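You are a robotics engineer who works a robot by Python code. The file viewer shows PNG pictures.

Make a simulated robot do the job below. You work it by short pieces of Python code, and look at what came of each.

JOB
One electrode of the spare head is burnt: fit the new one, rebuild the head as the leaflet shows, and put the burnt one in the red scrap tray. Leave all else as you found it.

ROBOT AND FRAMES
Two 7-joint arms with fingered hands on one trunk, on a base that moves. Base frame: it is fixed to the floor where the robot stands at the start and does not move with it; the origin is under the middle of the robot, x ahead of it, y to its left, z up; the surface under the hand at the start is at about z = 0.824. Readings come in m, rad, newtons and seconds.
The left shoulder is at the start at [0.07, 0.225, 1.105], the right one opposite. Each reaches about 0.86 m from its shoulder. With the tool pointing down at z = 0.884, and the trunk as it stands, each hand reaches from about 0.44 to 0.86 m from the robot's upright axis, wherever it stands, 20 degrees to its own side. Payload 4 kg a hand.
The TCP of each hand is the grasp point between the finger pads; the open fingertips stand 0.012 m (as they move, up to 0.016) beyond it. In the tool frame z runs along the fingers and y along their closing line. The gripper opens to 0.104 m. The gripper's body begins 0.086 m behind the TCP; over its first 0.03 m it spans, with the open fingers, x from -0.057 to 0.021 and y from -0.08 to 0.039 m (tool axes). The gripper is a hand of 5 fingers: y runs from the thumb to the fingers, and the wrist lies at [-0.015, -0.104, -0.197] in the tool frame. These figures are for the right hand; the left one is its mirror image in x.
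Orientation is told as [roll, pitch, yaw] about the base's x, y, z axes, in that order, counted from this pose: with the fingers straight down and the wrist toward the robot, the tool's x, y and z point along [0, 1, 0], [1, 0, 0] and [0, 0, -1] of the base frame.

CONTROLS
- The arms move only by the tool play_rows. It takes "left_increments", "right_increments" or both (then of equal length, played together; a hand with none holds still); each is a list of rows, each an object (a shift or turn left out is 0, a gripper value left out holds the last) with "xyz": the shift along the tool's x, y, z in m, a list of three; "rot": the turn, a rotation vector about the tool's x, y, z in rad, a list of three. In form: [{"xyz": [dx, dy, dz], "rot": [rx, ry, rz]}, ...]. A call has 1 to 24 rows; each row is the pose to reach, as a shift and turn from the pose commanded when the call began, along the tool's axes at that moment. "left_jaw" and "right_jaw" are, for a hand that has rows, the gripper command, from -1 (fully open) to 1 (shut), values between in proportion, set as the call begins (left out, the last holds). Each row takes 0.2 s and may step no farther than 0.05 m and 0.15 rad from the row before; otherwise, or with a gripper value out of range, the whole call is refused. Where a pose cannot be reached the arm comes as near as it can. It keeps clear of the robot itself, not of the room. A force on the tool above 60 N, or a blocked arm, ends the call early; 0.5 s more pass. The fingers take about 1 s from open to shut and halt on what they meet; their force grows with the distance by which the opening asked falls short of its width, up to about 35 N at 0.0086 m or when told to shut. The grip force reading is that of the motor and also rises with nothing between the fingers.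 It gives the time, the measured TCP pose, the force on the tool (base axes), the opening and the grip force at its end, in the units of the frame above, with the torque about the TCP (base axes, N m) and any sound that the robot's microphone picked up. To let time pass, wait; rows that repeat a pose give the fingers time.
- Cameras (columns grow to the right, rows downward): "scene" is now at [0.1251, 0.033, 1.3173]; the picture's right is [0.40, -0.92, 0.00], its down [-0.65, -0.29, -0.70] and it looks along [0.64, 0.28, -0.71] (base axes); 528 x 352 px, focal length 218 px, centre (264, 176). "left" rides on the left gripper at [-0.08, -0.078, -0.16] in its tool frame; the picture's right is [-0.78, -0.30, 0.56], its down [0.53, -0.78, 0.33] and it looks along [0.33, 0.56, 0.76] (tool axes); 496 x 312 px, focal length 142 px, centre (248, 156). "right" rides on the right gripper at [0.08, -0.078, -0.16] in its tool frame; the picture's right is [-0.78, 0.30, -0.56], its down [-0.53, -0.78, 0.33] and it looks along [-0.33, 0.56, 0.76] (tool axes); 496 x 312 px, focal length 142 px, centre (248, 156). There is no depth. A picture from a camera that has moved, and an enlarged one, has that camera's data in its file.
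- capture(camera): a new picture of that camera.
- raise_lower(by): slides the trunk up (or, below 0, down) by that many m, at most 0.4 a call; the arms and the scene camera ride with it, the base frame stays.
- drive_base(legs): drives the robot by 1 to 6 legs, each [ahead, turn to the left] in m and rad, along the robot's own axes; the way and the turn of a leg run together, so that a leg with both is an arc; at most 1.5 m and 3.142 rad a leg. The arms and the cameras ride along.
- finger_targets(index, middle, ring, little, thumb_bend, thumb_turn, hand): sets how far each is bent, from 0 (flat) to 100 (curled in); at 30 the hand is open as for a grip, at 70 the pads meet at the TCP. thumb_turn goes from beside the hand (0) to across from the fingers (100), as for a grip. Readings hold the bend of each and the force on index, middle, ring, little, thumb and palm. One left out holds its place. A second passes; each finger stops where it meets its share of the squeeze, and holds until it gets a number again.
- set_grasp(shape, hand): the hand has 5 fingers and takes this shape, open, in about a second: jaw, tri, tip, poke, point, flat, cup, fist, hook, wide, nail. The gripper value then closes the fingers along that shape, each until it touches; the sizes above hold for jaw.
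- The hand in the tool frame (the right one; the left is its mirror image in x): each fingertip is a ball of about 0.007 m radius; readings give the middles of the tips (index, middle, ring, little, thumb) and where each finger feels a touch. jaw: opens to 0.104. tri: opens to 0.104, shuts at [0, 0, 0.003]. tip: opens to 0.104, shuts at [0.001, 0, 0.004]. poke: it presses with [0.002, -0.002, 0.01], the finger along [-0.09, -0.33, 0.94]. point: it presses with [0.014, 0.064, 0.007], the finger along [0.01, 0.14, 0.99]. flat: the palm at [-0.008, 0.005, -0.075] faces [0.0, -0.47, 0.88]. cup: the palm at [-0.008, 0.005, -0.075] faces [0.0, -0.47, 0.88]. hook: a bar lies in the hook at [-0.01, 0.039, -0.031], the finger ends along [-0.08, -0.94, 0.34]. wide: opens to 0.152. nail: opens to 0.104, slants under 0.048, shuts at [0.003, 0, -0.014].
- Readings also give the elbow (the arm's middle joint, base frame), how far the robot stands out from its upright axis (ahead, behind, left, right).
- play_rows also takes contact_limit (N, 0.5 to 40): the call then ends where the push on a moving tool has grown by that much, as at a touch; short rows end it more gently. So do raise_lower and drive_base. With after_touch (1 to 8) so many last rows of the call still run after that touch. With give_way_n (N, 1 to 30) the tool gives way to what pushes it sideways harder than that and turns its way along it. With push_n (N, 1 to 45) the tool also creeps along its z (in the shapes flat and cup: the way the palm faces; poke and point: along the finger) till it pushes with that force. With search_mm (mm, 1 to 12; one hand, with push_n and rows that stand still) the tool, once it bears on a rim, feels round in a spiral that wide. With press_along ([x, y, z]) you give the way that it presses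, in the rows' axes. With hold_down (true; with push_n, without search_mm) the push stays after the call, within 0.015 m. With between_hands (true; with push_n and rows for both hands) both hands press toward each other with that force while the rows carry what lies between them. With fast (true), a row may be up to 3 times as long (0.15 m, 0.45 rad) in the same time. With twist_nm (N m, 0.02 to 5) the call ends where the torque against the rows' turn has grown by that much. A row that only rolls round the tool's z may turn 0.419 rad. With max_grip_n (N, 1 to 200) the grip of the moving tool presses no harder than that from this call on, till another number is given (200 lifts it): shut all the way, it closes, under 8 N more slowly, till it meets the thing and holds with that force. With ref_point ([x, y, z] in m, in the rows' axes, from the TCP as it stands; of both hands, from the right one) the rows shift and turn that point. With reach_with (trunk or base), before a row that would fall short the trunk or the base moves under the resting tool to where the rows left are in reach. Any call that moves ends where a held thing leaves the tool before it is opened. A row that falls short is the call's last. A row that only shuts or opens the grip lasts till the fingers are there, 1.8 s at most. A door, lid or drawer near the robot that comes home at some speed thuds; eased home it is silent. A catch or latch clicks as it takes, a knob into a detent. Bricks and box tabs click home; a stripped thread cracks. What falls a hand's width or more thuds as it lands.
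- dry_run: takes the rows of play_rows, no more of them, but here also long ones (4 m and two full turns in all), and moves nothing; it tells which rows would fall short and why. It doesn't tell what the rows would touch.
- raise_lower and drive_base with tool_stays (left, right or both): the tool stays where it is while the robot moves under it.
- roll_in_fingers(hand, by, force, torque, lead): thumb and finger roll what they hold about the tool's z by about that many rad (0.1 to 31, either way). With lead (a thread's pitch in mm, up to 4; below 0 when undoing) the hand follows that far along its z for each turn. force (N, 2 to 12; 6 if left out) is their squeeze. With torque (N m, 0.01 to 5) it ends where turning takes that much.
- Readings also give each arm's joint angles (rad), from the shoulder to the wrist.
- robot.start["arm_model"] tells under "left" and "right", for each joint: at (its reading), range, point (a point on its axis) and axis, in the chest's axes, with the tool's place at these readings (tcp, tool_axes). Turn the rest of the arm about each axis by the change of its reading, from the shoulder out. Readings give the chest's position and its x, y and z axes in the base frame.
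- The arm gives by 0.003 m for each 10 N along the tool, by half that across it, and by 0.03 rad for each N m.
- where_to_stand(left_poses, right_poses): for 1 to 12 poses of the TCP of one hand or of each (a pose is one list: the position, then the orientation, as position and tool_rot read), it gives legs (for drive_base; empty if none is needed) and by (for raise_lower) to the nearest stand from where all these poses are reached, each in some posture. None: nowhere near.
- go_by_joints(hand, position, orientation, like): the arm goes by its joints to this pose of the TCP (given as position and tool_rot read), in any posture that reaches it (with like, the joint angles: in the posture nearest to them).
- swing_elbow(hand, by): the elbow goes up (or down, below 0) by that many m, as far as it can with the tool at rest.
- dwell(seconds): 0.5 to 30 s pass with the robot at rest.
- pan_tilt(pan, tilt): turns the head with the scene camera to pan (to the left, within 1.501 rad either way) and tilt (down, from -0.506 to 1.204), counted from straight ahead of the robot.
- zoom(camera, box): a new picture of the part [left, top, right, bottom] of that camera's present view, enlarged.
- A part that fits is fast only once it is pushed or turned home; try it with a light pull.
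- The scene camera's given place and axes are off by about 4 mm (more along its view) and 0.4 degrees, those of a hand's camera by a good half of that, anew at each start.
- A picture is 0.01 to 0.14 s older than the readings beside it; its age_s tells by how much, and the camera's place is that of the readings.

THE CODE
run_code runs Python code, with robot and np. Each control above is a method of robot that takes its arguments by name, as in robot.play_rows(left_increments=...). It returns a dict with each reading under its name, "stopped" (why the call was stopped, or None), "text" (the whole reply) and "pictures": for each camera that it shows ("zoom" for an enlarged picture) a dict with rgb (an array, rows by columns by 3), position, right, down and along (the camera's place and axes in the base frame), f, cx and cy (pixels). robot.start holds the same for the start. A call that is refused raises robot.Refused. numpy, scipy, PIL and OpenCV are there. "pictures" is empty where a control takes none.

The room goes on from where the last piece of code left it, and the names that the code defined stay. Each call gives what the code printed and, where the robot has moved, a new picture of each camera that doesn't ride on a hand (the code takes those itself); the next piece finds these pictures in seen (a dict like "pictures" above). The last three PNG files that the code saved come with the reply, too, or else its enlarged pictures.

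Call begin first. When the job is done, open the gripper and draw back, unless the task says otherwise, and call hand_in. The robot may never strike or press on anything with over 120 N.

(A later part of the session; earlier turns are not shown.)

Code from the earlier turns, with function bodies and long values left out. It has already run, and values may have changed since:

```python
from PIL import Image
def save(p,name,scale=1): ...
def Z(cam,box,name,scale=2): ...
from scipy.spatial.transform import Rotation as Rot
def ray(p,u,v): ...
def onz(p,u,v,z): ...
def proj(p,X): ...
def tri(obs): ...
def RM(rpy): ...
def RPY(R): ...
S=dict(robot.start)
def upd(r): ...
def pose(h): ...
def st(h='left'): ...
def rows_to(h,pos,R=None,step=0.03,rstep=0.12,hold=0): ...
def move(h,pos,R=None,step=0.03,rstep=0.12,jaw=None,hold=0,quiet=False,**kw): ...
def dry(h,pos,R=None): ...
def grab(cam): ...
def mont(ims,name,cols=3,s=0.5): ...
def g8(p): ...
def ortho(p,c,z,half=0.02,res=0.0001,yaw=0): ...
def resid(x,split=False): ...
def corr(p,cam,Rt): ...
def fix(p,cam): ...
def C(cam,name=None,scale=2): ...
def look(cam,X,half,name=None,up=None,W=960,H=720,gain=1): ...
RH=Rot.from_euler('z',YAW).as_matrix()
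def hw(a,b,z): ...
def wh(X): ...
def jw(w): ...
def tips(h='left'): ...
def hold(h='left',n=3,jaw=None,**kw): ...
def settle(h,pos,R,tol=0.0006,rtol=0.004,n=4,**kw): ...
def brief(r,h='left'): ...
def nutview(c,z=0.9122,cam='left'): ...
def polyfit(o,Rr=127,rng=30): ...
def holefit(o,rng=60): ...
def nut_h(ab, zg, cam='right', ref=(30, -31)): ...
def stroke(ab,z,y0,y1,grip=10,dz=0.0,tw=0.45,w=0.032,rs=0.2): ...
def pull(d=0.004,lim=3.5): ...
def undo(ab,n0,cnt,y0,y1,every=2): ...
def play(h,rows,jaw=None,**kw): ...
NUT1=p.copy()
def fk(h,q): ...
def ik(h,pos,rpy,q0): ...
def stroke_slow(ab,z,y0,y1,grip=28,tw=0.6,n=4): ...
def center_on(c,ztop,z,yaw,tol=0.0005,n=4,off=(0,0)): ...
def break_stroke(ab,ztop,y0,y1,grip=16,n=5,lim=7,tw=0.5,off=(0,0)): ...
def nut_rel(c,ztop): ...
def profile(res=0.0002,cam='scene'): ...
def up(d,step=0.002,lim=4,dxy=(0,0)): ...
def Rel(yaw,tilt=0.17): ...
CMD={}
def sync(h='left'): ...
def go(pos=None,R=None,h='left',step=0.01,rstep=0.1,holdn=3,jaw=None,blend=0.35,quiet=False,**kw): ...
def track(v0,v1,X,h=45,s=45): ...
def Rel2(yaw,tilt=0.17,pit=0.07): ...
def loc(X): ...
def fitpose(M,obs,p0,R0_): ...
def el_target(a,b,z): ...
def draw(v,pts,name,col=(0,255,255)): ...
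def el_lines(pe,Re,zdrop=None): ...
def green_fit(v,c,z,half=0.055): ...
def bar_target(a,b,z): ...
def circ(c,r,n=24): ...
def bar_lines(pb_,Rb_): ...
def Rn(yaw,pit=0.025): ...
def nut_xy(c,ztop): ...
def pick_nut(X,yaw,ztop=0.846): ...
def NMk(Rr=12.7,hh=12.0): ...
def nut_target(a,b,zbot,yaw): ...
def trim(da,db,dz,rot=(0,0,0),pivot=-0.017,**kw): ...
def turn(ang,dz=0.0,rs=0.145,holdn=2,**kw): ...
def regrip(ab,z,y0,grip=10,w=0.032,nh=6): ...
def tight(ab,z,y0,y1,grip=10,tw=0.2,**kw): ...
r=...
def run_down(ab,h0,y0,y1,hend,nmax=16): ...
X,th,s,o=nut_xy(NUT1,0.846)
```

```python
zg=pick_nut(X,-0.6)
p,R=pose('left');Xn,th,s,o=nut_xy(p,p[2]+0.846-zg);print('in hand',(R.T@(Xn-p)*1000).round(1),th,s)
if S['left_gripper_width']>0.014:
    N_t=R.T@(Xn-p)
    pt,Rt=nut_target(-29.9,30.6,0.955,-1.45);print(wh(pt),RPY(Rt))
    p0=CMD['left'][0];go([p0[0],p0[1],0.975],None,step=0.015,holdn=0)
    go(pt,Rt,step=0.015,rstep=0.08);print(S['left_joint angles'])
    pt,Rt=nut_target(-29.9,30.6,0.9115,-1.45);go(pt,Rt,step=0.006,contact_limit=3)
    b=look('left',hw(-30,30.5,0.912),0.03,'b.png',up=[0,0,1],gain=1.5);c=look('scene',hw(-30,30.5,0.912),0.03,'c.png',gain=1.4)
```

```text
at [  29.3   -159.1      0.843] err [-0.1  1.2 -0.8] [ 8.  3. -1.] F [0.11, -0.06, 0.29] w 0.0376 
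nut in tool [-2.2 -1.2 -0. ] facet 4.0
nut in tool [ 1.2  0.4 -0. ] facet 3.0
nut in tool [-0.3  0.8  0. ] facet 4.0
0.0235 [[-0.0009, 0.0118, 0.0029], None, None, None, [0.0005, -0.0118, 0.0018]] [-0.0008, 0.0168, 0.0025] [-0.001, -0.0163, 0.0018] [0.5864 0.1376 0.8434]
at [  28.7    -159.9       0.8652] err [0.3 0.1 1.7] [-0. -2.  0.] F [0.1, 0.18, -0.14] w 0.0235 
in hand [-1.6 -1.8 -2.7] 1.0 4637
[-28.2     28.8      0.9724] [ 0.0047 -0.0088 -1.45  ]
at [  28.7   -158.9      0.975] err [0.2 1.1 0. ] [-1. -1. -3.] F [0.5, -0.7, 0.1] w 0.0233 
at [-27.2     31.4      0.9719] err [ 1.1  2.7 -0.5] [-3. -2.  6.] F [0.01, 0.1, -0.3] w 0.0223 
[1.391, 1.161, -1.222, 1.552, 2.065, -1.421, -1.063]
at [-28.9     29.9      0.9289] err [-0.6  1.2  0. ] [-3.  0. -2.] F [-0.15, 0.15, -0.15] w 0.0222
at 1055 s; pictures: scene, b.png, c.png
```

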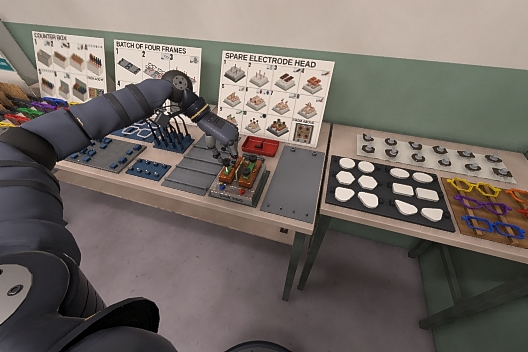

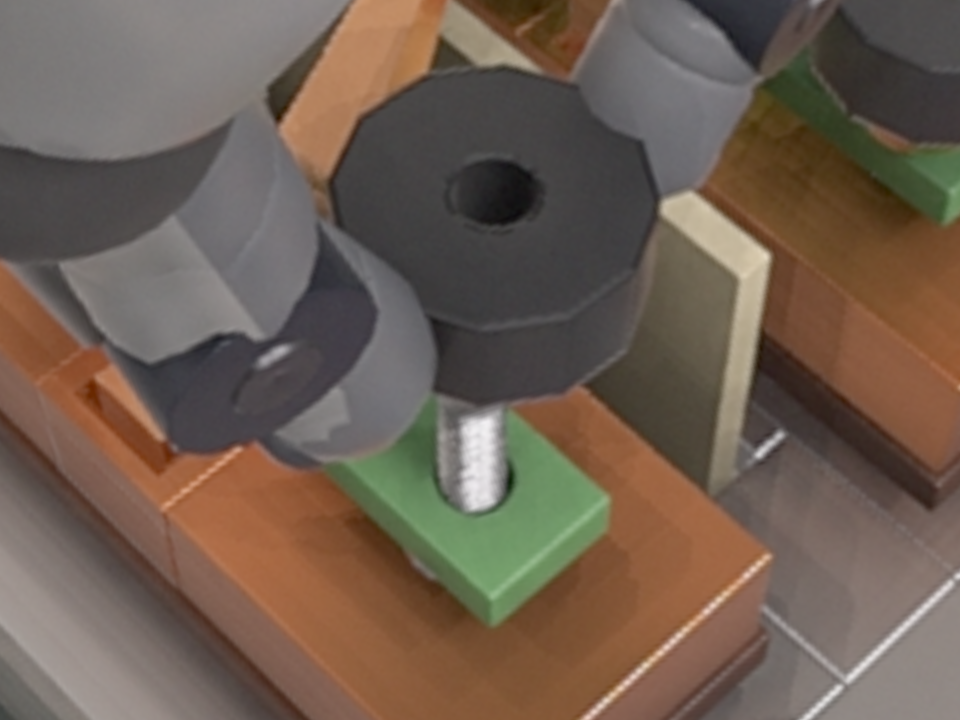

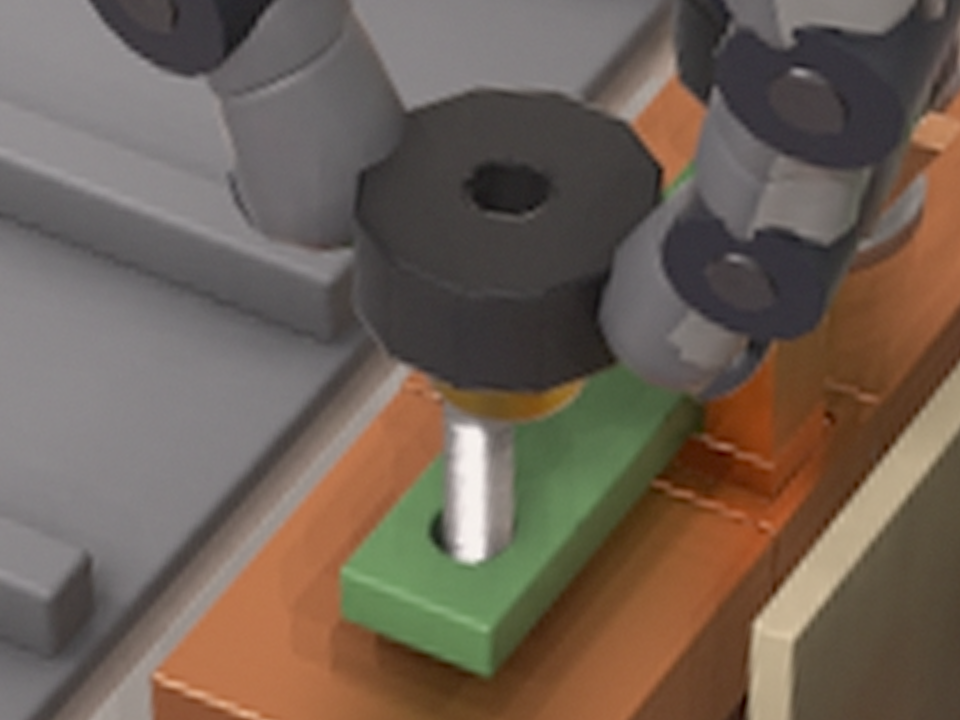

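```python
def solve_off(b,pb,sb,c,pc,sc,ztop,zs=0.896):
    # horizontal offset of the nut's axis from the stud's, from the vertical planes through each camera
    def plane(v,uv):
        o,d=ray(v,*uv);n=np.array([d[1],-d[0]]);n/=np.linalg.norm(n);return n,n@o[:2]
    def cross(u1,u2):
        n1,k1=plane(b,u1);n2,k2=plane(c,u2);return np.linalg.solve([n1,n2],[k1,k2])
    N=cross(pb,pc);T_=cross(sb,sc);return (RH[:2,:2].T@(N-T_)*1000).round(2)
off=solve_off(b,(494,192),(473,470),c,(508,188),(479,500),0.932);print(off)
trim(-off[0],-off[1],-2.0,step=0.002,blend=0,contact_limit=2.5)
b=look('left',hw(-30,30.5,0.912),0.03,'b.png',up=[0,0,1],gain=1.5);c=look('scene',hw(-30,30.5,0.912),0.03,'c.png',gain=1.4)
```

```text
[ 0.25 -2.59]
at [-29.2     30.6      0.9259] err [-0.5 -1.2 -1. ] [-2.  0. -1.] F [0.12, -0.26, -0.42] w 0.0222
at 1056 s; pictures: scene, b.png, c.png
```

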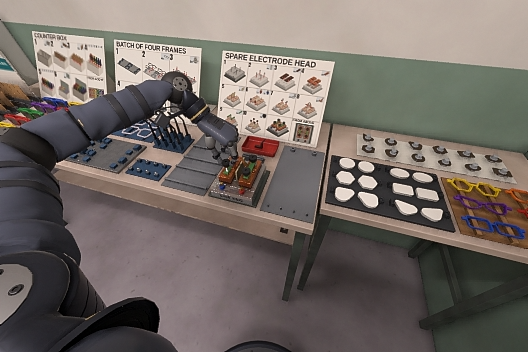

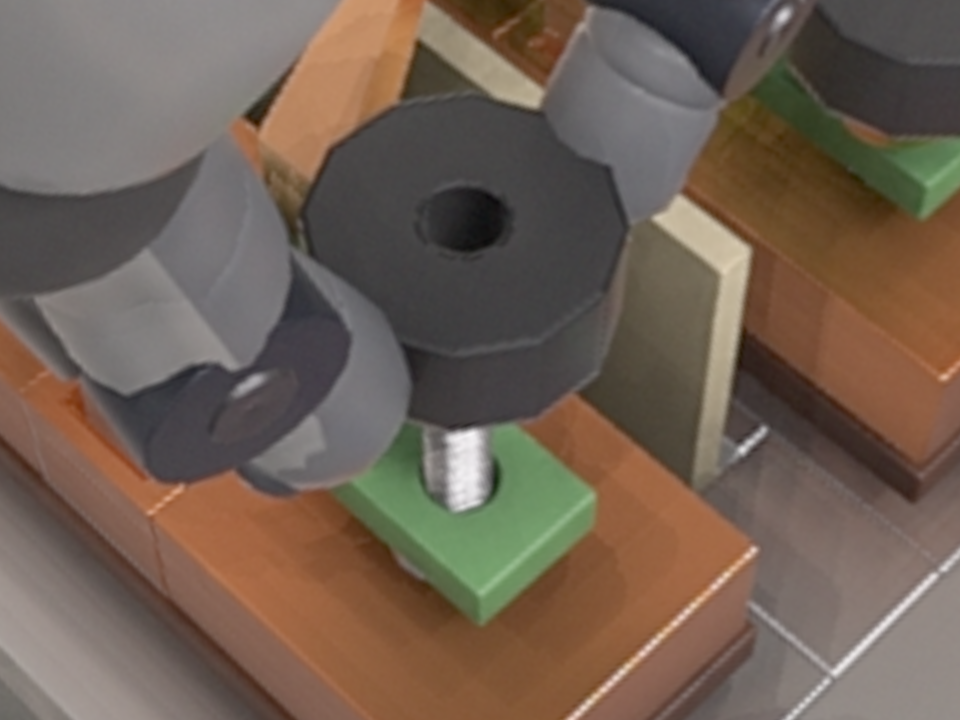

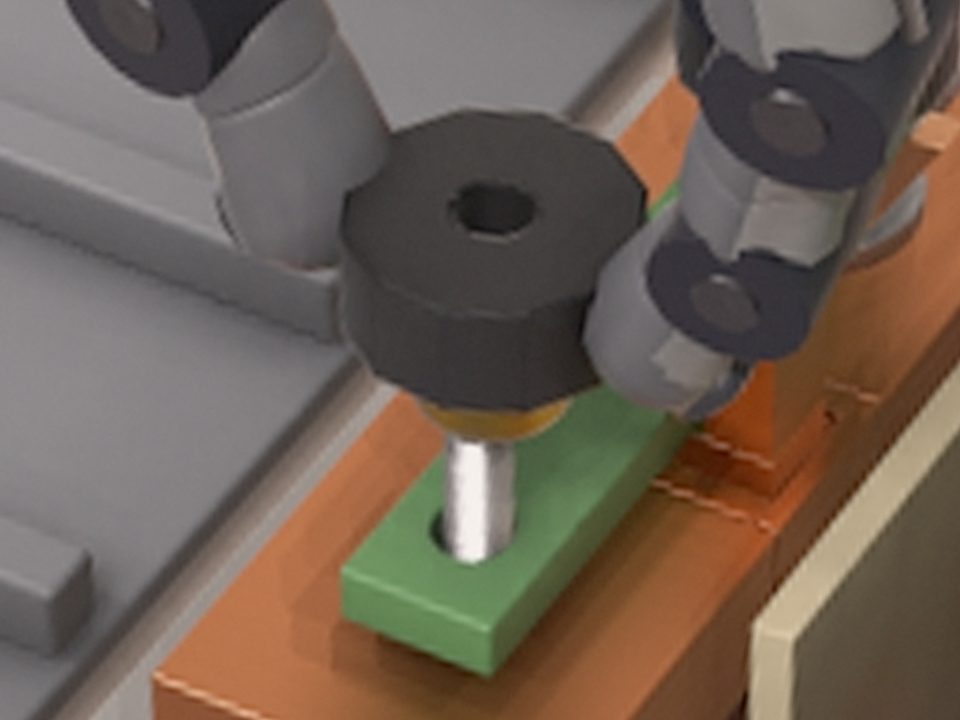

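```python
off=solve_off(b,(464,219),(458,470),c,(494,208),(479,500),0.93);print(off)
trim(-0.7*off[0],-0.7*off[1],-0.5,step=0.002,blend=0,contact_limit=2.5)
b=look('left',hw(-30,30.5,0.912),0.03,'b.png',up=[0,0,1],gain=1.5);c=look('scene',hw(-30,30.5,0.912),0.03,'c.png',gain=1.4)
```

```text
[ 0.25 -1.28]
at [-29.2     31.2      0.9249] err [-0.3 -1.5 -1.5] [-2.  0. -1.] F [0.01, 0.09, -0.04] w 0.0222
at 1057 s; pictures: scene, b.png, c.png
```

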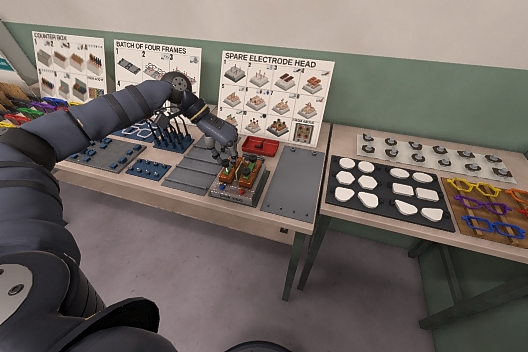

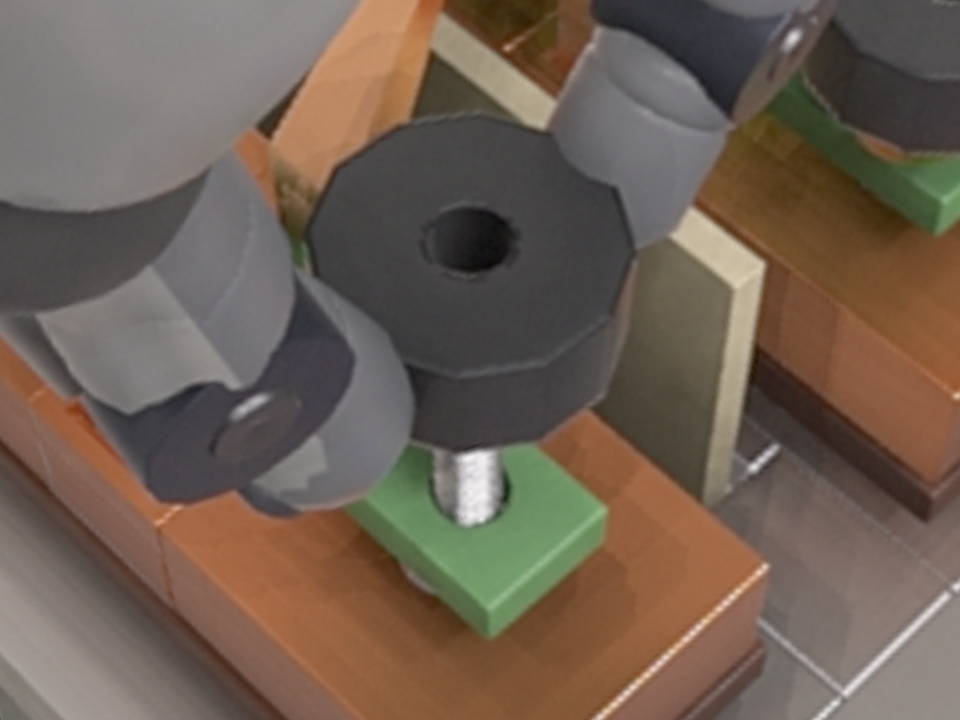

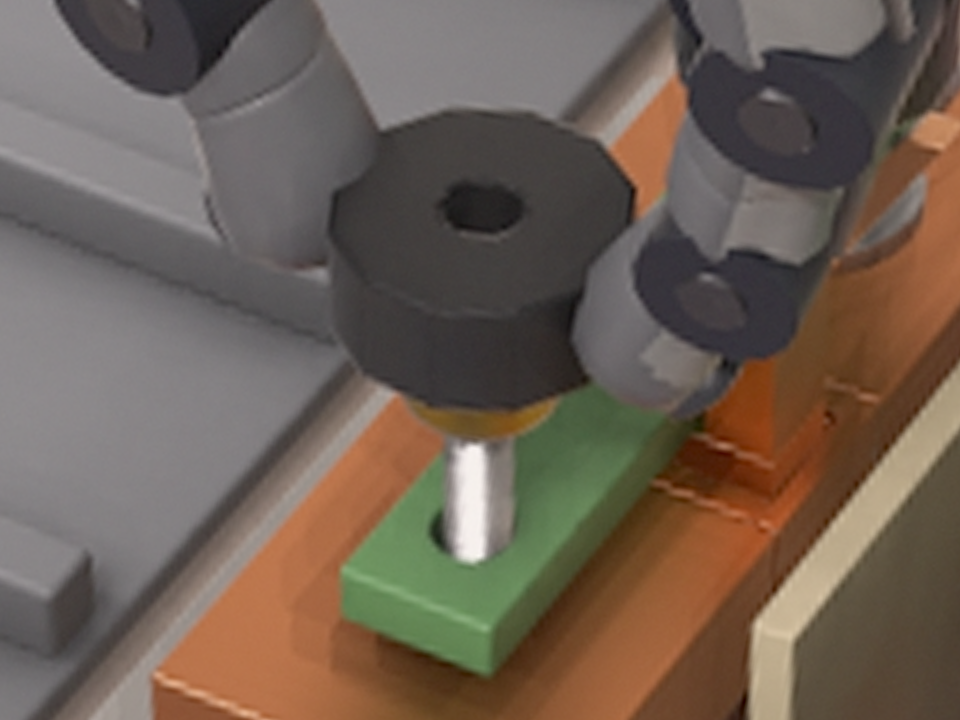

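```python
r=trim(0,0,-17,step=0.001,contact_limit=3,holdn=1)
b=look('left',hw(-30,30.5,0.905),0.03,'b.png',up=[0,0,1],gain=1.5);c=look('scene',hw(-30,30.5,0.905),0.03,'c.png',gain=1.4)
```

```text
at [-28.7     31.5      0.9128] err [ 0.2 -1.1  3.4] [-2.  0. -1.] F [-0.6, 0.3, 0.9] w 0.0221 stopped in row 17 (left hand): the force on the tool changed
at 1061 s; pictures: scene, b.png, c.png
```

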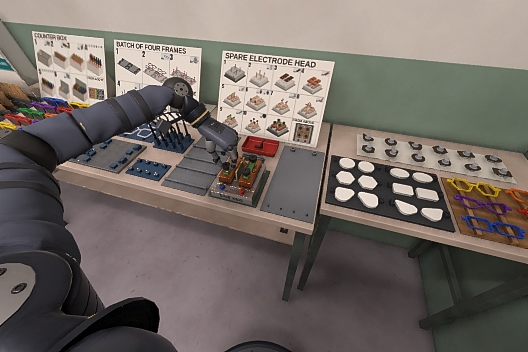

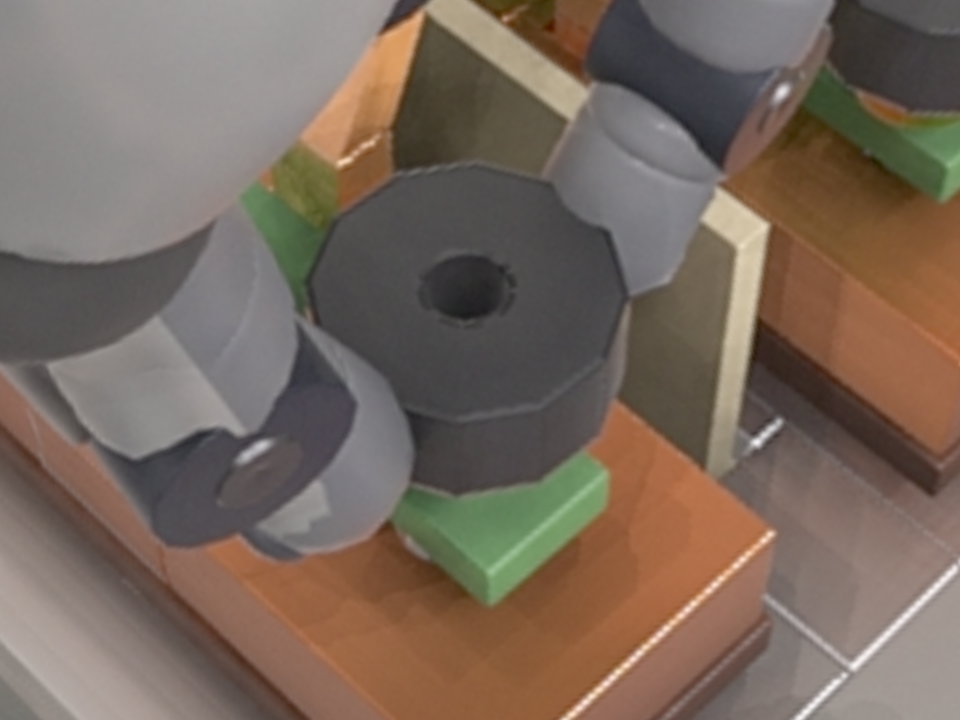

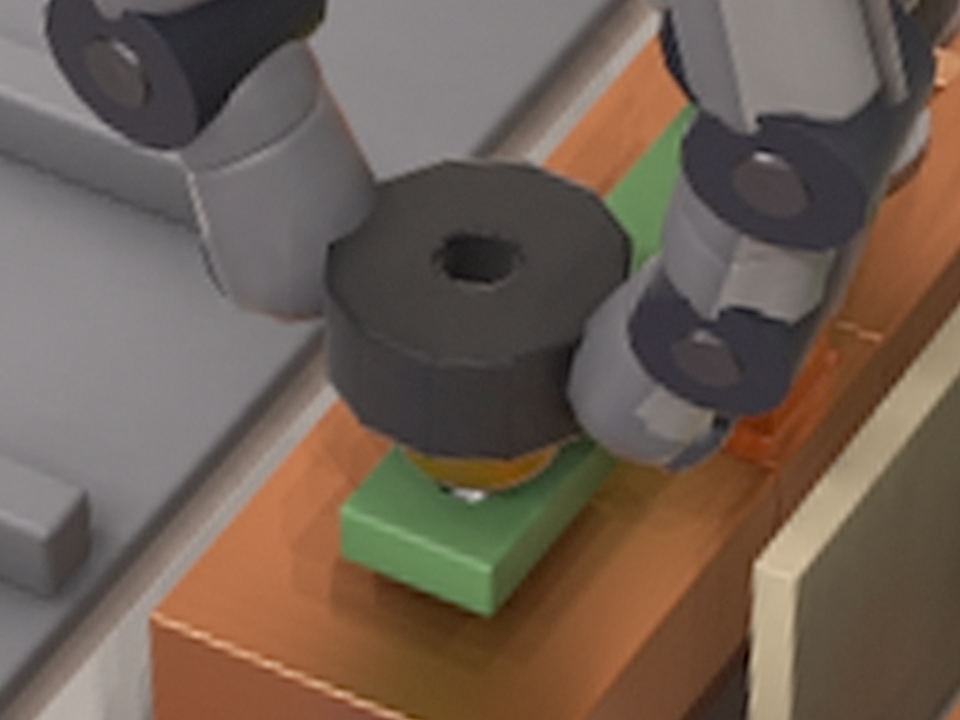

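```python
print(dry('left',hw(-30,30.7,0.911),[0,0,-2.28]).split('\n')[0])
r=turn(0.75,push_n=2.5,twist_nm=0.2);st();print(S['left_joint angles'],S['left_elbow'])
print(nut_h((-30,31),0.9163,'scene'))
for i in range(3):
    r=tight((-29.9,30.7),0.9136-0.00018*i,-1.13,-2.28,push_n=2.5);print(nut_h((-30,31),0.916,'scene'),S['left_joint angles'])
    if r['stopped']: break
c=look('scene',hw(-30,30.5,0.905),0.03,'c.png',gain=1.4)
```

```text
every row is in reach
t 1062.7 left pos [0.5083, 0.3204, 0.9125] rot [0.011, -0.012, -2.198] F [1.5, 0.9, 2.2] M [0.01, 0.04, 0.04] w 0.0221 g 9.3 ff [7.1, 0.0, 0.0, 0.1, 8.4, 0.0] stop None
[1.368, 0.93, -1.312, 1.269, 2.07, -1.792, -1.791] [0.281, 0.4777, 1.0954]
(np.float64(0.9098), np.float64(13.0), 7.2)
[-30.6     28.8      0.9127] -> [-32.      31.3      0.9129] yaw -2.282 F [0.18, 3.49, 2.13] Mz 0.04 w 0.0193 
(np.float64(0.9089), np.float64(0.4), 9.7) [1.323, 0.899, -1.236, 1.265, 2.002, -1.861, -1.831]
[-29.4    29.7     0.912] -> [-31.5     30.5      0.9117] yaw -2.279 F [-1.23, 4.21, 2.37] Mz 0.06 w 0.0212 
(np.float64(0.9087), np.float64(1.9), 7.2) [1.286, 0.888, -1.169, 1.258, 1.972, -1.887, -1.819]
[-29.4     30.5      0.9132] -> [-29.9    31.3     0.912] yaw -2.285 F [0.54, 1.4, 2.86] Mz 0.02 w 0.0206 
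(np.float64(0.9082), np.float64(5.7), 11.4) [1.243, 0.871, -1.098, 1.25, 1.93, -1.916, -1.817]
at 1090 s; pictures: scene, c.png
```

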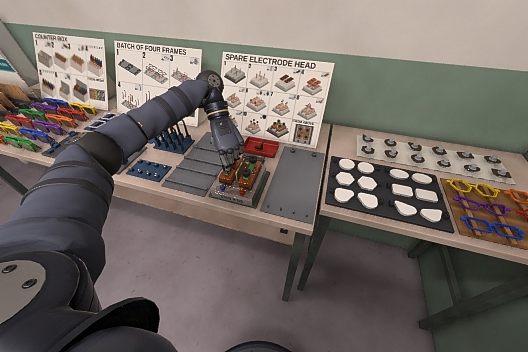

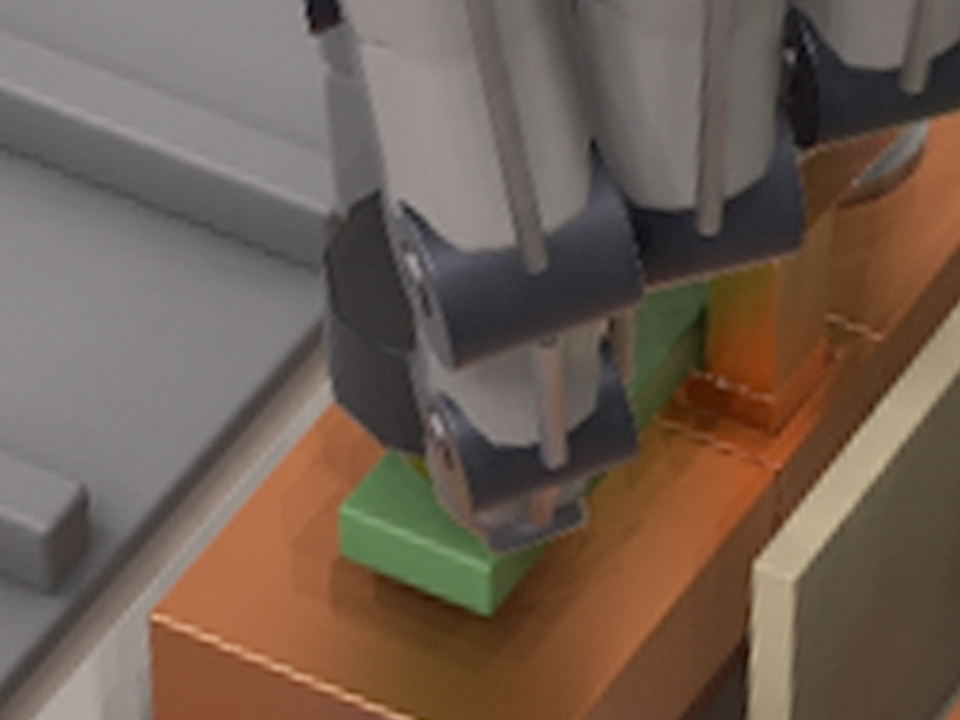

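```python
hold('left',2,jw(0.033),max_grip_n=200)
go(hw(-29.9,30.7,0.9135),[0,0,-1.4],holdn=2,rstep=0.14,quiet=True)
go(hw(-29.9,30.7,0.945),None,step=0.008,holdn=1,contact_limit=4,quiet=True)
upd(robot.swing_elbow(hand='left',by=0.05));sync();print(S['left_joint angles'],S['left_elbow'])
print(nut_h((-30,31),0.9156,'scene'))
go(hw(-29.9,30.7,0.93),[0,0,-1.4],step=0.008,holdn=2)
go(hw(-29.9,30.7,0.913),None,step=0.005,holdn=2,contact_limit=4)
def run_down(ab,h0,y0,y1,hend,nmax=16):
    h=h0
    for i in range(nmax):
        regrip(ab,h-0.0026,y0,10);p0=wh(pose('left')[0])
        m=nut_h((30*np.sign(ab[0]),31),h,'scene')
        if m[1]<2 and abs(m[0]-h)<0.001 and m[2]>11: h=0.5*(m[0]+h)
        if h<=hend: print('seat near',m);break
        r=turn(y0-y1,0.0002,twist_nm=0.15)
        print(i,m[0],m[1],p0,'F',S.get('left_mean force') or S['left_wrist_force'],'Mz',S['left_moment'][2],'j6',S['left_joint angles'][5],(r['stopped'] or '')[:70])
        h-=0.00018
        if r['stopped']: break
    return h
hLF=run_down((-29.9,30.7),0.9156,-1.13,-2.25,0.9130,13)
```

```text
[1.342, 1.178, -1.25, 1.583, 2.04, -1.34, -1.045] [0.214, 0.5219, 1.1111]
(np.float64(0.9156), np.float64(0.7), 20.2)
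at [-30.6   32.4    0.93] err [-0.7  1.7  0. ] [ 7. -2.  1.] F [-0.08, 0.24, 0.18] w 0.0347 
at [-29.6    29.7     0.912] err [ 0.3 -1.  -1. ] [ 5. -1.  1.] F [-0.21, 0.36, -0.16] w 0.0347 
0 0.9156 0.2 [-30.1     32.3      0.9121] F [0.77, 1.56, 0.33] Mz 0.03 j6 -1.831 
1 0.9155 0.5 [-30.1     31.4      0.9134] F [0.66, 3.24, 0.31] Mz 0.05 j6 -1.829 
2 0.9154 0.5 [-30.      31.3      0.9141] F [0.66, 0.04, 0.65] Mz 0.01 j6 -1.843 
3 0.9152 0.2 [-28.9     30.4      0.9123] F [-0.21, -0.81, 0.18] Mz 0.04 j6 -1.833 
4 0.9151 0.5 [-29.2     30.6      0.9124] F [0.37, 2.05, 0.02] Mz 0.05 j6 -1.829 
5 0.915 0.5 [-28.8     30.5      0.9121] F [2.21, 1.48, 0.14] Mz 0.03 j6 -1.847 
6 0.9146 0.1 [-30.      31.3      0.9124] F [1.97, 3.63, 0.33] Mz 0.03 j6 -1.843 
7 0.9145 0.1 [-29.7     30.       0.9129] F [-1.44, 1.06, 0.16] Mz 0.05 j6 -1.834 
8 0.9144 0.4 [-30.9     30.5      0.9122] F [-0.8, 1.43, -0.18] Mz -0.01 j6 -1.84 
9 0.9142 0.9 [-30.1     30.3      0.9114] F [-0.57, -0.24, 0.0] Mz 0.04 j6 -1.836 
10 0.9141 0.2 [-29.7     29.4      0.9108] F [-1.64, 2.36, 0.55] Mz 0.04 j6 -1.831 
11 0.9138 0.6 [-30.1     31.       0.9109] F [-0.04, -0.68, 0.31] Mz 0.02 j6 -1.831 
12 0.9136 0.6 [-30.3     31.6      0.9101] F [-0.88, 0.21, 0.5] Mz 0.01 j6 -1.826
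at 1204 s; pictures: scene, 1380_zoom.png, 1386_zoom.png, 1392_zoom.png
```

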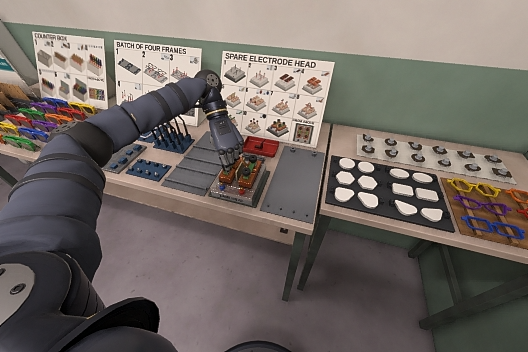

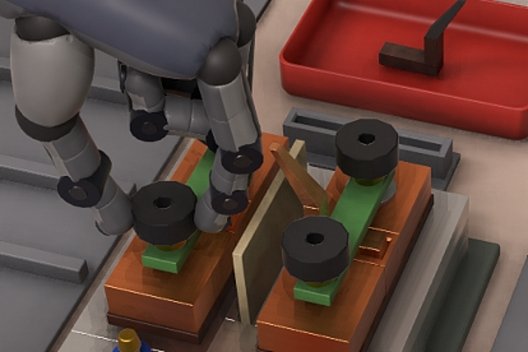

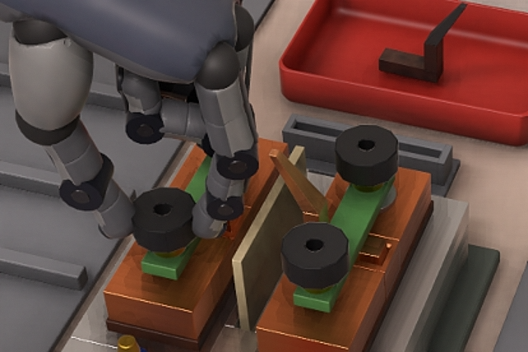

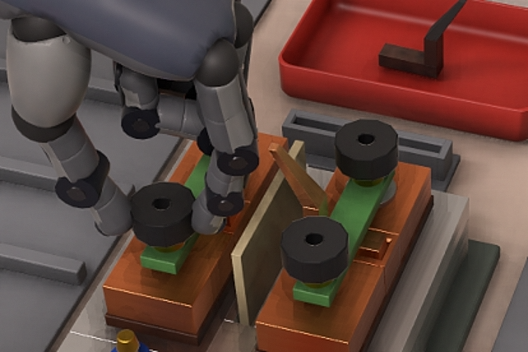

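```python
def Mz(n=3):
    m=[S['left_moment'][2]]
    for _ in range(n-1): upd(robot.dwell(seconds=0.5));m.append(S['left_moment'][2])
    return round(float(np.mean(m)),3)
for i in range(7):
    regrip((-29.9,30.7),max(0.9099,0.9108-0.00018*i),-1.13,11)
    m=nut_h((-30,31),0.913,'scene')
    r=turn(1.12,0.0001,twist_nm=0.16);t=Mz()
    print(i,m[0],m[1],'yaw',S['left_tool_rot'][2],'F',S.get('left_mean force'),'Mz',t,'w',S['left_gripper_width'],(r['stopped'] or '')[:70])
    if r['stopped'] or t>0.085: break
hold('left',2,jw(0.033),max_grip_n=200)
go(hw(-29.9,30.7,0.910),[0,0,-1.3],holdn=2,rstep=0.14,quiet=True)
print(nut_h((-30,31),0.9125,'scene'))
c=look('scene',hw(-30,30.5,0.905),0.03,'c.png',gain=1.4)
```

```text
0 0.9135 1.3 yaw -2.25 F [-2.04, -1.54, 0.1] Mz 0.023 w 0.0179 
1 0.9133 0.8 yaw -2.251 F [-0.26, 0.17, -0.27] Mz 0.037 w 0.0196 
2 0.9132 0.9 yaw -2.251 F [-1.03, -0.13, 0.42] Mz 0.02 w 0.0194 
3 0.913 0.9 yaw -2.252 F [2.33, 1.59, 0.39] Mz 0.027 w 0.0214 
4 0.9128 0.2 yaw -2.25 F [0.87, 3.45, 0.14] Mz 0.063 w 0.0206 
5 0.9127 0.8 yaw -2.246 F [-1.28, 2.85, -0.11] Mz 0.15 w 0.0204 
(np.float64(0.9125), np.float64(0.7), 15.1)
at 1266 s; pictures: scene, c.png
```

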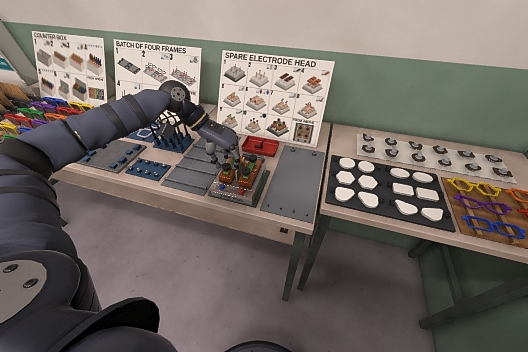

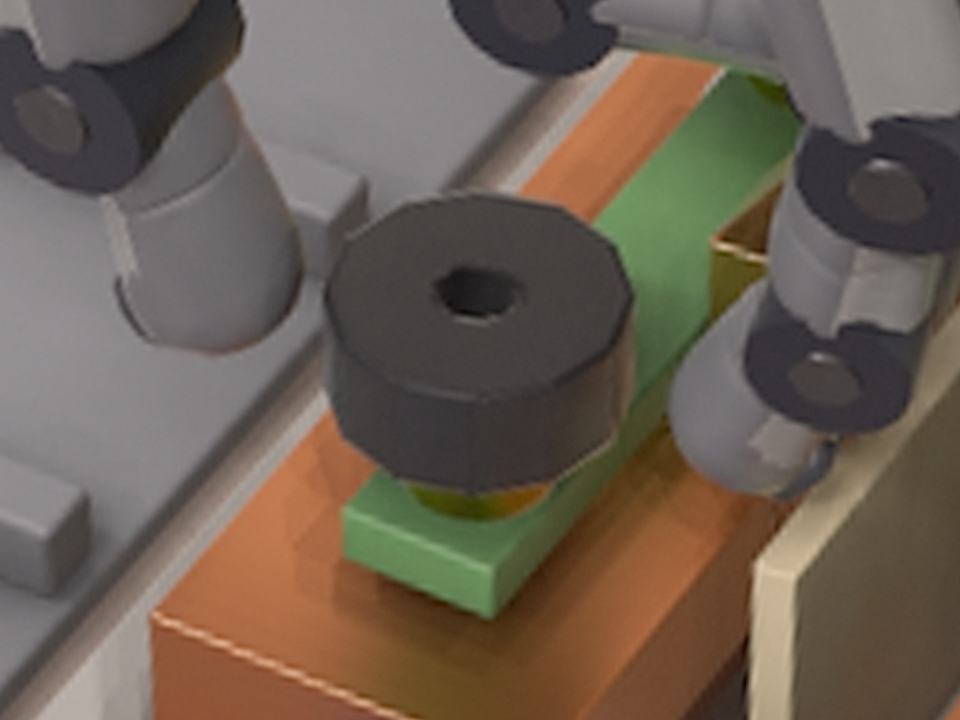

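```python
def hop(ab,yaw):
    p=CMD['left'][0]
    go([p[0],p[1],0.95],None,step=0.008,holdn=0,contact_limit=4,quiet=True)
    go(hw(*ab,0.95),[0,0,yaw],step=0.015,holdn=2,quiet=True)
    go(hw(*ab,0.925),None,step=0.008,holdn=2,contact_limit=4,quiet=True)
    return go(hw(*ab,0.9103),None,step=0.005,holdn=2,contact_limit=4)
r=hop((30.3,30.6),-1.1)
if not r['stopped']:
  for i in range(6):
    regrip((30.3,30.6),0.9101,-0.56,11)
    m=nut_h((30,31),0.9128,'scene')
    r=turn(1.14,0.0001,twist_nm=0.16);t=Mz()
    print(i,m[0],m[1],'yaw',S['left_tool_rot'][2],'F',S.get('left_mean force'),'Mz',t,'w',S['left_gripper_width'],(r['stopped'] or '')[:70])
    if r['stopped'] or t>0.1: break
c=look('scene',hw(30,30.5,0.905),0.03,'c.png',gain=1.4)
```

```text
at [30.6    30.5     0.9102] err [ 0.3 -0.1 -0.1] [-1.  0.  4.] F [0.02, -0.11, 0.1] w 0.0342 
0 0.913 0.5 yaw -1.698 F [-0.14, 0.17, 0.65] Mz 0.05 w 0.0189 
1 0.9128 0.0 yaw -1.699 F [-0.77, 0.24, 0.33] Mz 0.063 w 0.0207 
2 0.9126 0.7 yaw -1.699 F [-0.63, 1.02, 0.85] Mz 0.12 w 0.018
at 1298 s; pictures: scene, c.png
```

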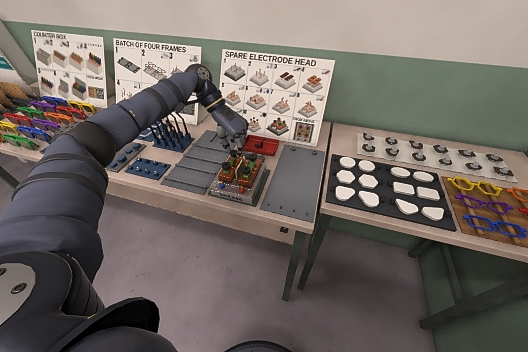

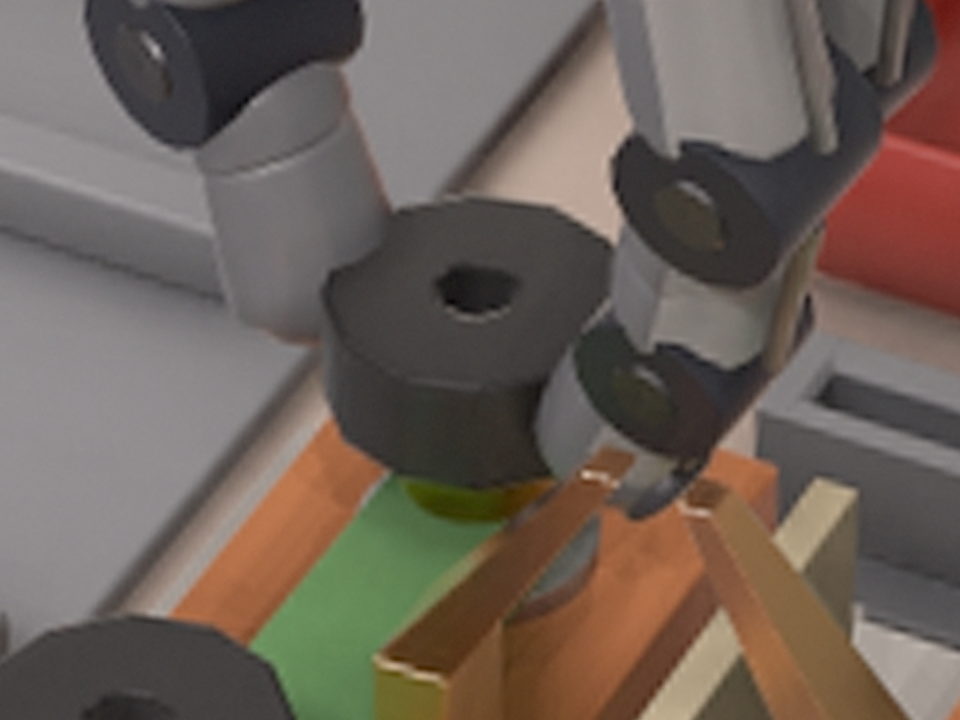

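```python
def firm(ab,y0,y1,grip=17,stepa=0.13,tmax=0.29,lim=7,ztop=0.9124):
    z=ztop-0.0026;c_=hw(*ab,0)
    hold('left',2,jw(0.033),max_grip_n=200)
    go(hw(*ab,z),[0,0,y0],rstep=0.145,holdn=2,quiet=True,blend=0.5)
    for i in range(4):
        Xn,th,s,o=nut_rel(c_,ztop);p,Rm=pose('left');e=Xn-p;e[2]=0;et=Rm.T@e
        if abs(et[0])<0.0008 and abs(et[1]+0.0005)<0.0012 or i==3: break
        go(CMD['left'][0]+0.6*(e+Rm[:,1]*0.0005),None,blend=0,quiet=True,holdn=2)
    print('centred',(et[:2]*1000).round(1),'facet',th)
    hold('left',8,1,max_grip_n=grip)
    tm=0;ims=[]
    while S['left_tool_rot'][2]-stepa>y1-0.02:
        r=turn(stepa,rs=0.07,twist_nm=0.25);t=Mz(3)
        Xn,th,s,o=nut_rel(c_,ztop);ims.append(o);p,Rm=pose('left');F=Rm.T@np.array(S['left_mean force'] or S['left_wrist_force'])
        print('yaw',S['left_tool_rot'][2],'Mz',t,'facet',th,s,'Ftool',F.round(1),'w',S['left_gripper_width'],'tipx',S['left_fingertips'][0][0],S['left_fingertips'][4][0],(r['stopped'] or '')[:60])
        tm=max(tm,t)
        if r['stopped'] or t>=tmax or np.linalg.norm(F[:2])>lim or S['left_gripper_width']<0.014: break
    hold('left',3,jw(0.033),max_grip_n=200)
    Xn,th,s,o=nut_rel(c_,ztop);print('released: facet',th,s,'max torque',tm)
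    return ims
ims=firm((30.3,30.6),-0.56,-1.7)
mont(ims,'a.png',5,0.6)
```

```text
centred [ 0.7 -1.3] facet 29.0
yaw -0.693 Mz 0.013 facet 27.0 4770 Ftool [1.4 0.4 0. ] w 0.019 tipx -0.0003 -0.0022 
yaw -0.821 Mz 0.05 facet 15.0 4286 Ftool [0.5 0.2 0. ] w 0.0185 tipx -0.0015 0.0012 
yaw -0.954 Mz -0.103 facet 15.0 3898 Ftool [-2.6  1.2  0.2] w 0.0176 tipx 0.0001 -0.0008 
yaw -1.082 Mz 0.043 facet 16.0 4161 Ftool [ 0.   0.6 -0.2] w 0.0185 tipx 0.0001 -0.0024 
yaw -1.205 Mz 0.147 facet 13.0 3641 Ftool [ 1.2 -0.4 -0.2] w 0.0185 tipx 0.0002 -0.0023 
yaw -1.345 Mz 0.003 facet 14.0 4224 Ftool [-5.5  0.5 -0.2] w 0.0183 tipx -0.0003 0.0037 
yaw -1.47 Mz -0.06 facet 14.0 4135 Ftool [-0.5 -0.1 -0.2] w 0.0183 tipx -0.0017 -0.0005 
yaw -1.601 Mz -0.097 facet 14.0 3737 Ftool [-1.8 -0.3 -0. ] w 0.0187 tipx 0.0003 -0.0019 
released: facet 14.0 5059 max torque 0.147
at 1325 s; pictures: scene, a.png
```

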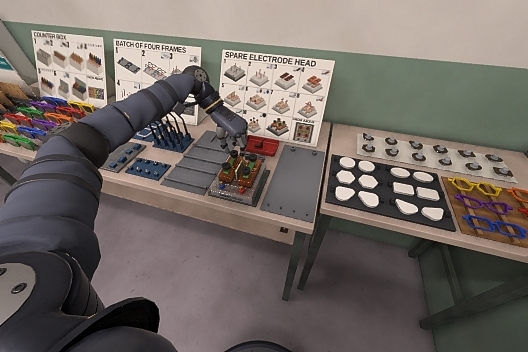

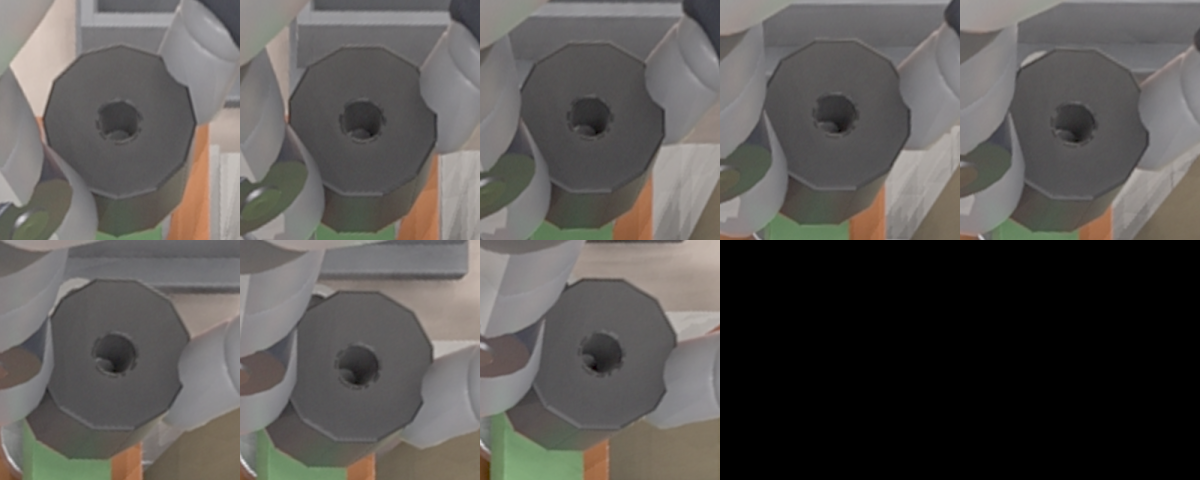

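```python
def firm2(ab,y0,y1,grip=20,tw=0.32,rs=0.1,ztop=0.9124,offx=0.0):
    z=ztop-0.0026;c_=hw(*ab,0)
    hold('left',2,jw(0.033),max_grip_n=200)
    go(hw(*ab,z),[0,0,y0],rstep=0.145,holdn=2,quiet=True,blend=0.5)
    for i in range(4):
        Xn,th0,s,o=nut_rel(c_,ztop);p,Rm=pose('left');e=Xn-p;e[2]=0;e=e+Rm[:,1]*0.0005-Rm[:,0]*offx;et=Rm.T@e
        if abs(et[0])<0.0008 and abs(et[1])<0.0012 or i==3: break
        go(CMD['left'][0]+0.6*e,None,blend=0,quiet=True,holdn=2)
    hold('left',8,1,max_grip_n=grip)
    r=turn(y0-y1,rs=rs,holdn=0,twist_nm=tw);t=S['left_moment'][2];p,Rm=pose('left');F=Rm.T@np.array(S['left_wrist_force'])
    Xn,th,s,o=nut_rel(c_,ztop)
    print('centred',(et[:2]*1000).round(1),'facet',th0,'->',th,'yaw',S['left_tool_rot'][2],'Mz',t,'Ftool',F.round(1),'w',S['left_gripper_width'],'tipx',S['left_fingertips'][0][0],S['left_fingertips'][4][0],(r['stopped'] or '')[:90])
    return r,o
r,o=firm2((30.3,30.6),-0.56,-1.66)
Image.fromarray(o).save('a.png')
```

```text
centred [-1.7  1.1] facet 14.0 -> 9.0 yaw -1.621 Mz 0.34 Ftool [0.8 0.5 0.4] w 0.0174 tipx -0.0026 -0.0028 stopped in row 11 (left hand): the torque grew by the amount asked; the commanded pose is
at 1336 s; pictures: scene, a.png
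```

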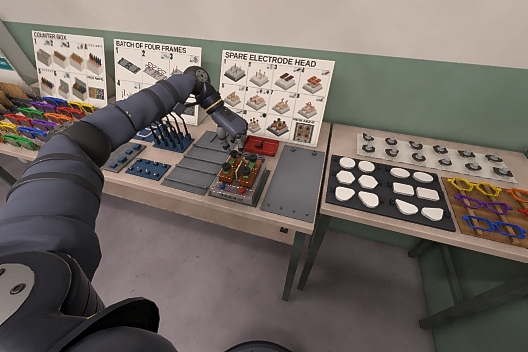

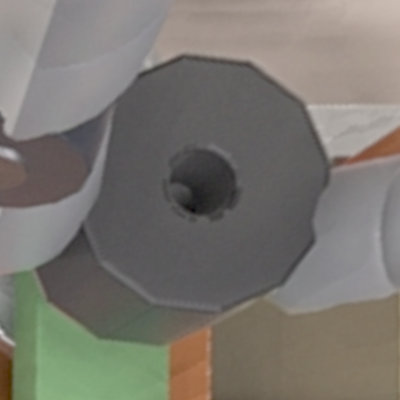

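```python
r,o=firm2((30.3,30.6),-0.56,-1.66,tw=0.31)
hold('left',3,jw(0.033),max_grip_n=200)
go(hw(30.3,30.6,0.910),[0,0,-1.2],rstep=0.145,holdn=2,quiet=True)
print(nut_rel(hw(30.3,30.6,0),0.9124)[1:3],nut_h((30,31),0.9124,'scene'))
c=look('scene',hw(30,30.5,0.905),0.03,'c.png',gain=1.4)
```

```text
centred [-0.3 -1.6] facet 9.0 -> 9.0 yaw -1.1 Mz 0.29 Ftool [ 1.5  0.1 -0.2] w 0.0165 tipx 0.0001 -0.0083 stopped in row 6 (left hand): the torque grew by the amount asked; the commanded pose is n
(np.float64(8.0), 5416) (np.float64(0.9124), np.float64(0.5), 15.9)
at 1349 s; pictures: scene, c.png
```

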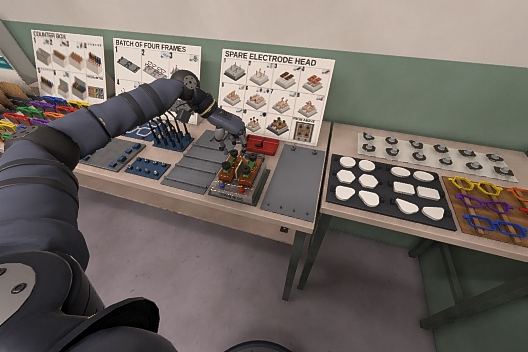

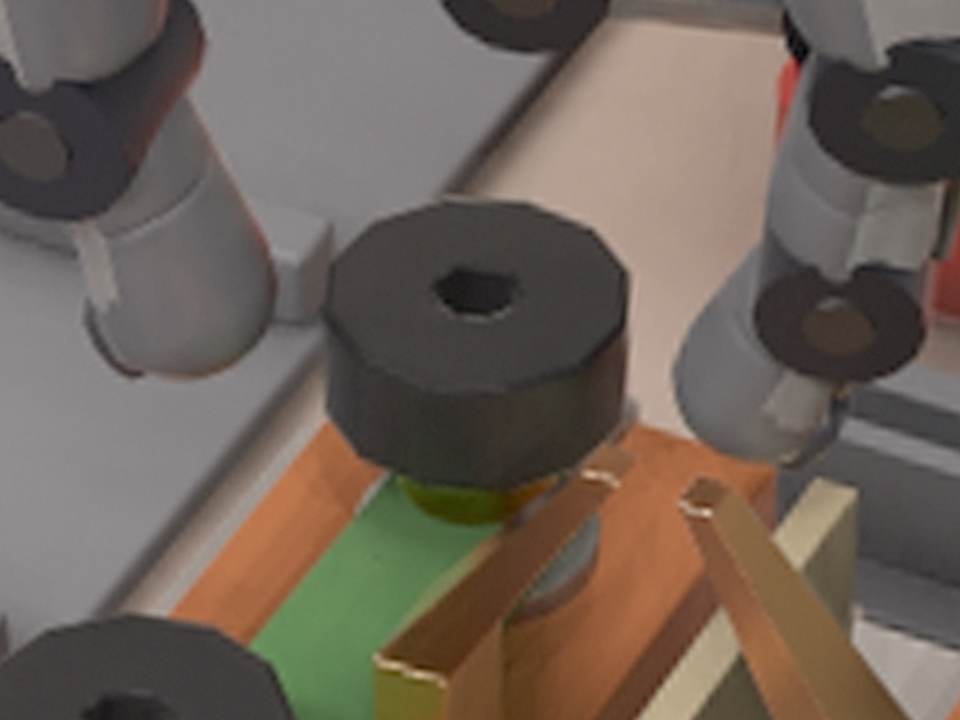

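```python
r=hop((-29.9,30.7),-1.35)
if not r['stopped']:
    for i in range(4):
        r,o=firm2((-29.9,30.7),-1.13,-2.25,tw=0.31)
        if r['stopped']: break
Image.fromarray(o).save('a.png')
```

```text
at [-31.7     31.4      0.9114] err [-1.8  0.7  1.1] [ 2.  1. -1.] F [0.04, -0.04, -0.02] w 0.0319 
centred [-0.1  0.9] facet 29.0 -> 27.0 yaw -2.246 Mz 0.2 Ftool [0.9 0.2 0.2] w 0.0187 tipx -0.0015 -0.0047 
centred [-0.1  0.3] facet 27.0 -> 19.0 yaw -2.238 Mz 0.34 Ftool [ 1.8  1.4 -0.2] w 0.0167 tipx 0.0011 -0.0031 
centred [-0.1 -1.3] facet 19.0 -> 3.0 yaw -2.247 Mz -0.03 Ftool [-13.3   8.7  -0. ] w 0.0165 tipx -0.0008 -0.0092 
centred [-0.8  1.4] facet 1.0 -> 13.0 yaw -2.252 Mz 0.02 Ftool [-15.9   1.5   1.4] w 0.0178 tipx -0.0021 -0.002
at 1402 s; pictures: scene, a.png
```

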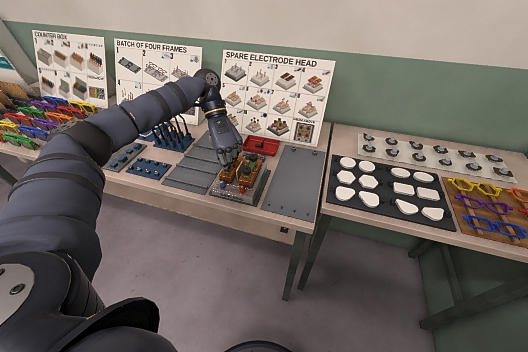

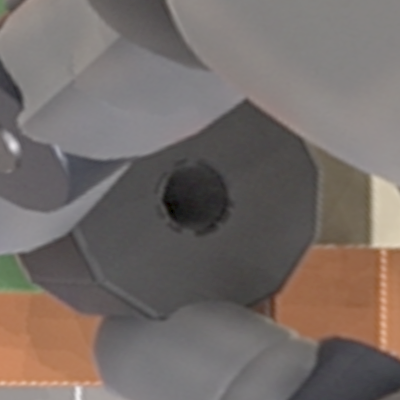

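```python
hold('left',4,jw(0.034),max_grip_n=200);st();sync()
go(hw(-29.9,30.7,0.911),[0,0,-1.4],rstep=0.12,holdn=2,contact_limit=5)
Xn,th,s,o=nut_rel(hw(-29.9,30.7,0),0.9124);print(wh(Xn),th,s,nut_h((-30,31),0.9124,'scene'))
Image.fromarray(o).resize((600,600)).save('a.png')
c=look('scene',hw(-30,30.5,0.905),0.03,'c.png',gain=1.4)
```

```text
t 1404.8 left pos [0.5007, 0.3259, 0.9093] rot [-0.022, -0.001, -2.252] F [-0.3, -1.1, -0.7] M [-0.02, -0.01, -0.01] w 0.0352 g 0.1 ff [0.0, 0.0, 0.0, 0.0, 0.1, 0.1] stop None
at [-23.7     25.6      0.9118] err [ 6.2 -5.1  0.8] [ -8. -12.   2.] F [0.12, 0.16, 0.01] w 0.0351 
[-29.6     31.8      0.9124] 14.0 5332 (np.float64(0.9126), np.float64(0.9), 16.8)
at 1407 s; pictures: scene, a.png, c.png
```

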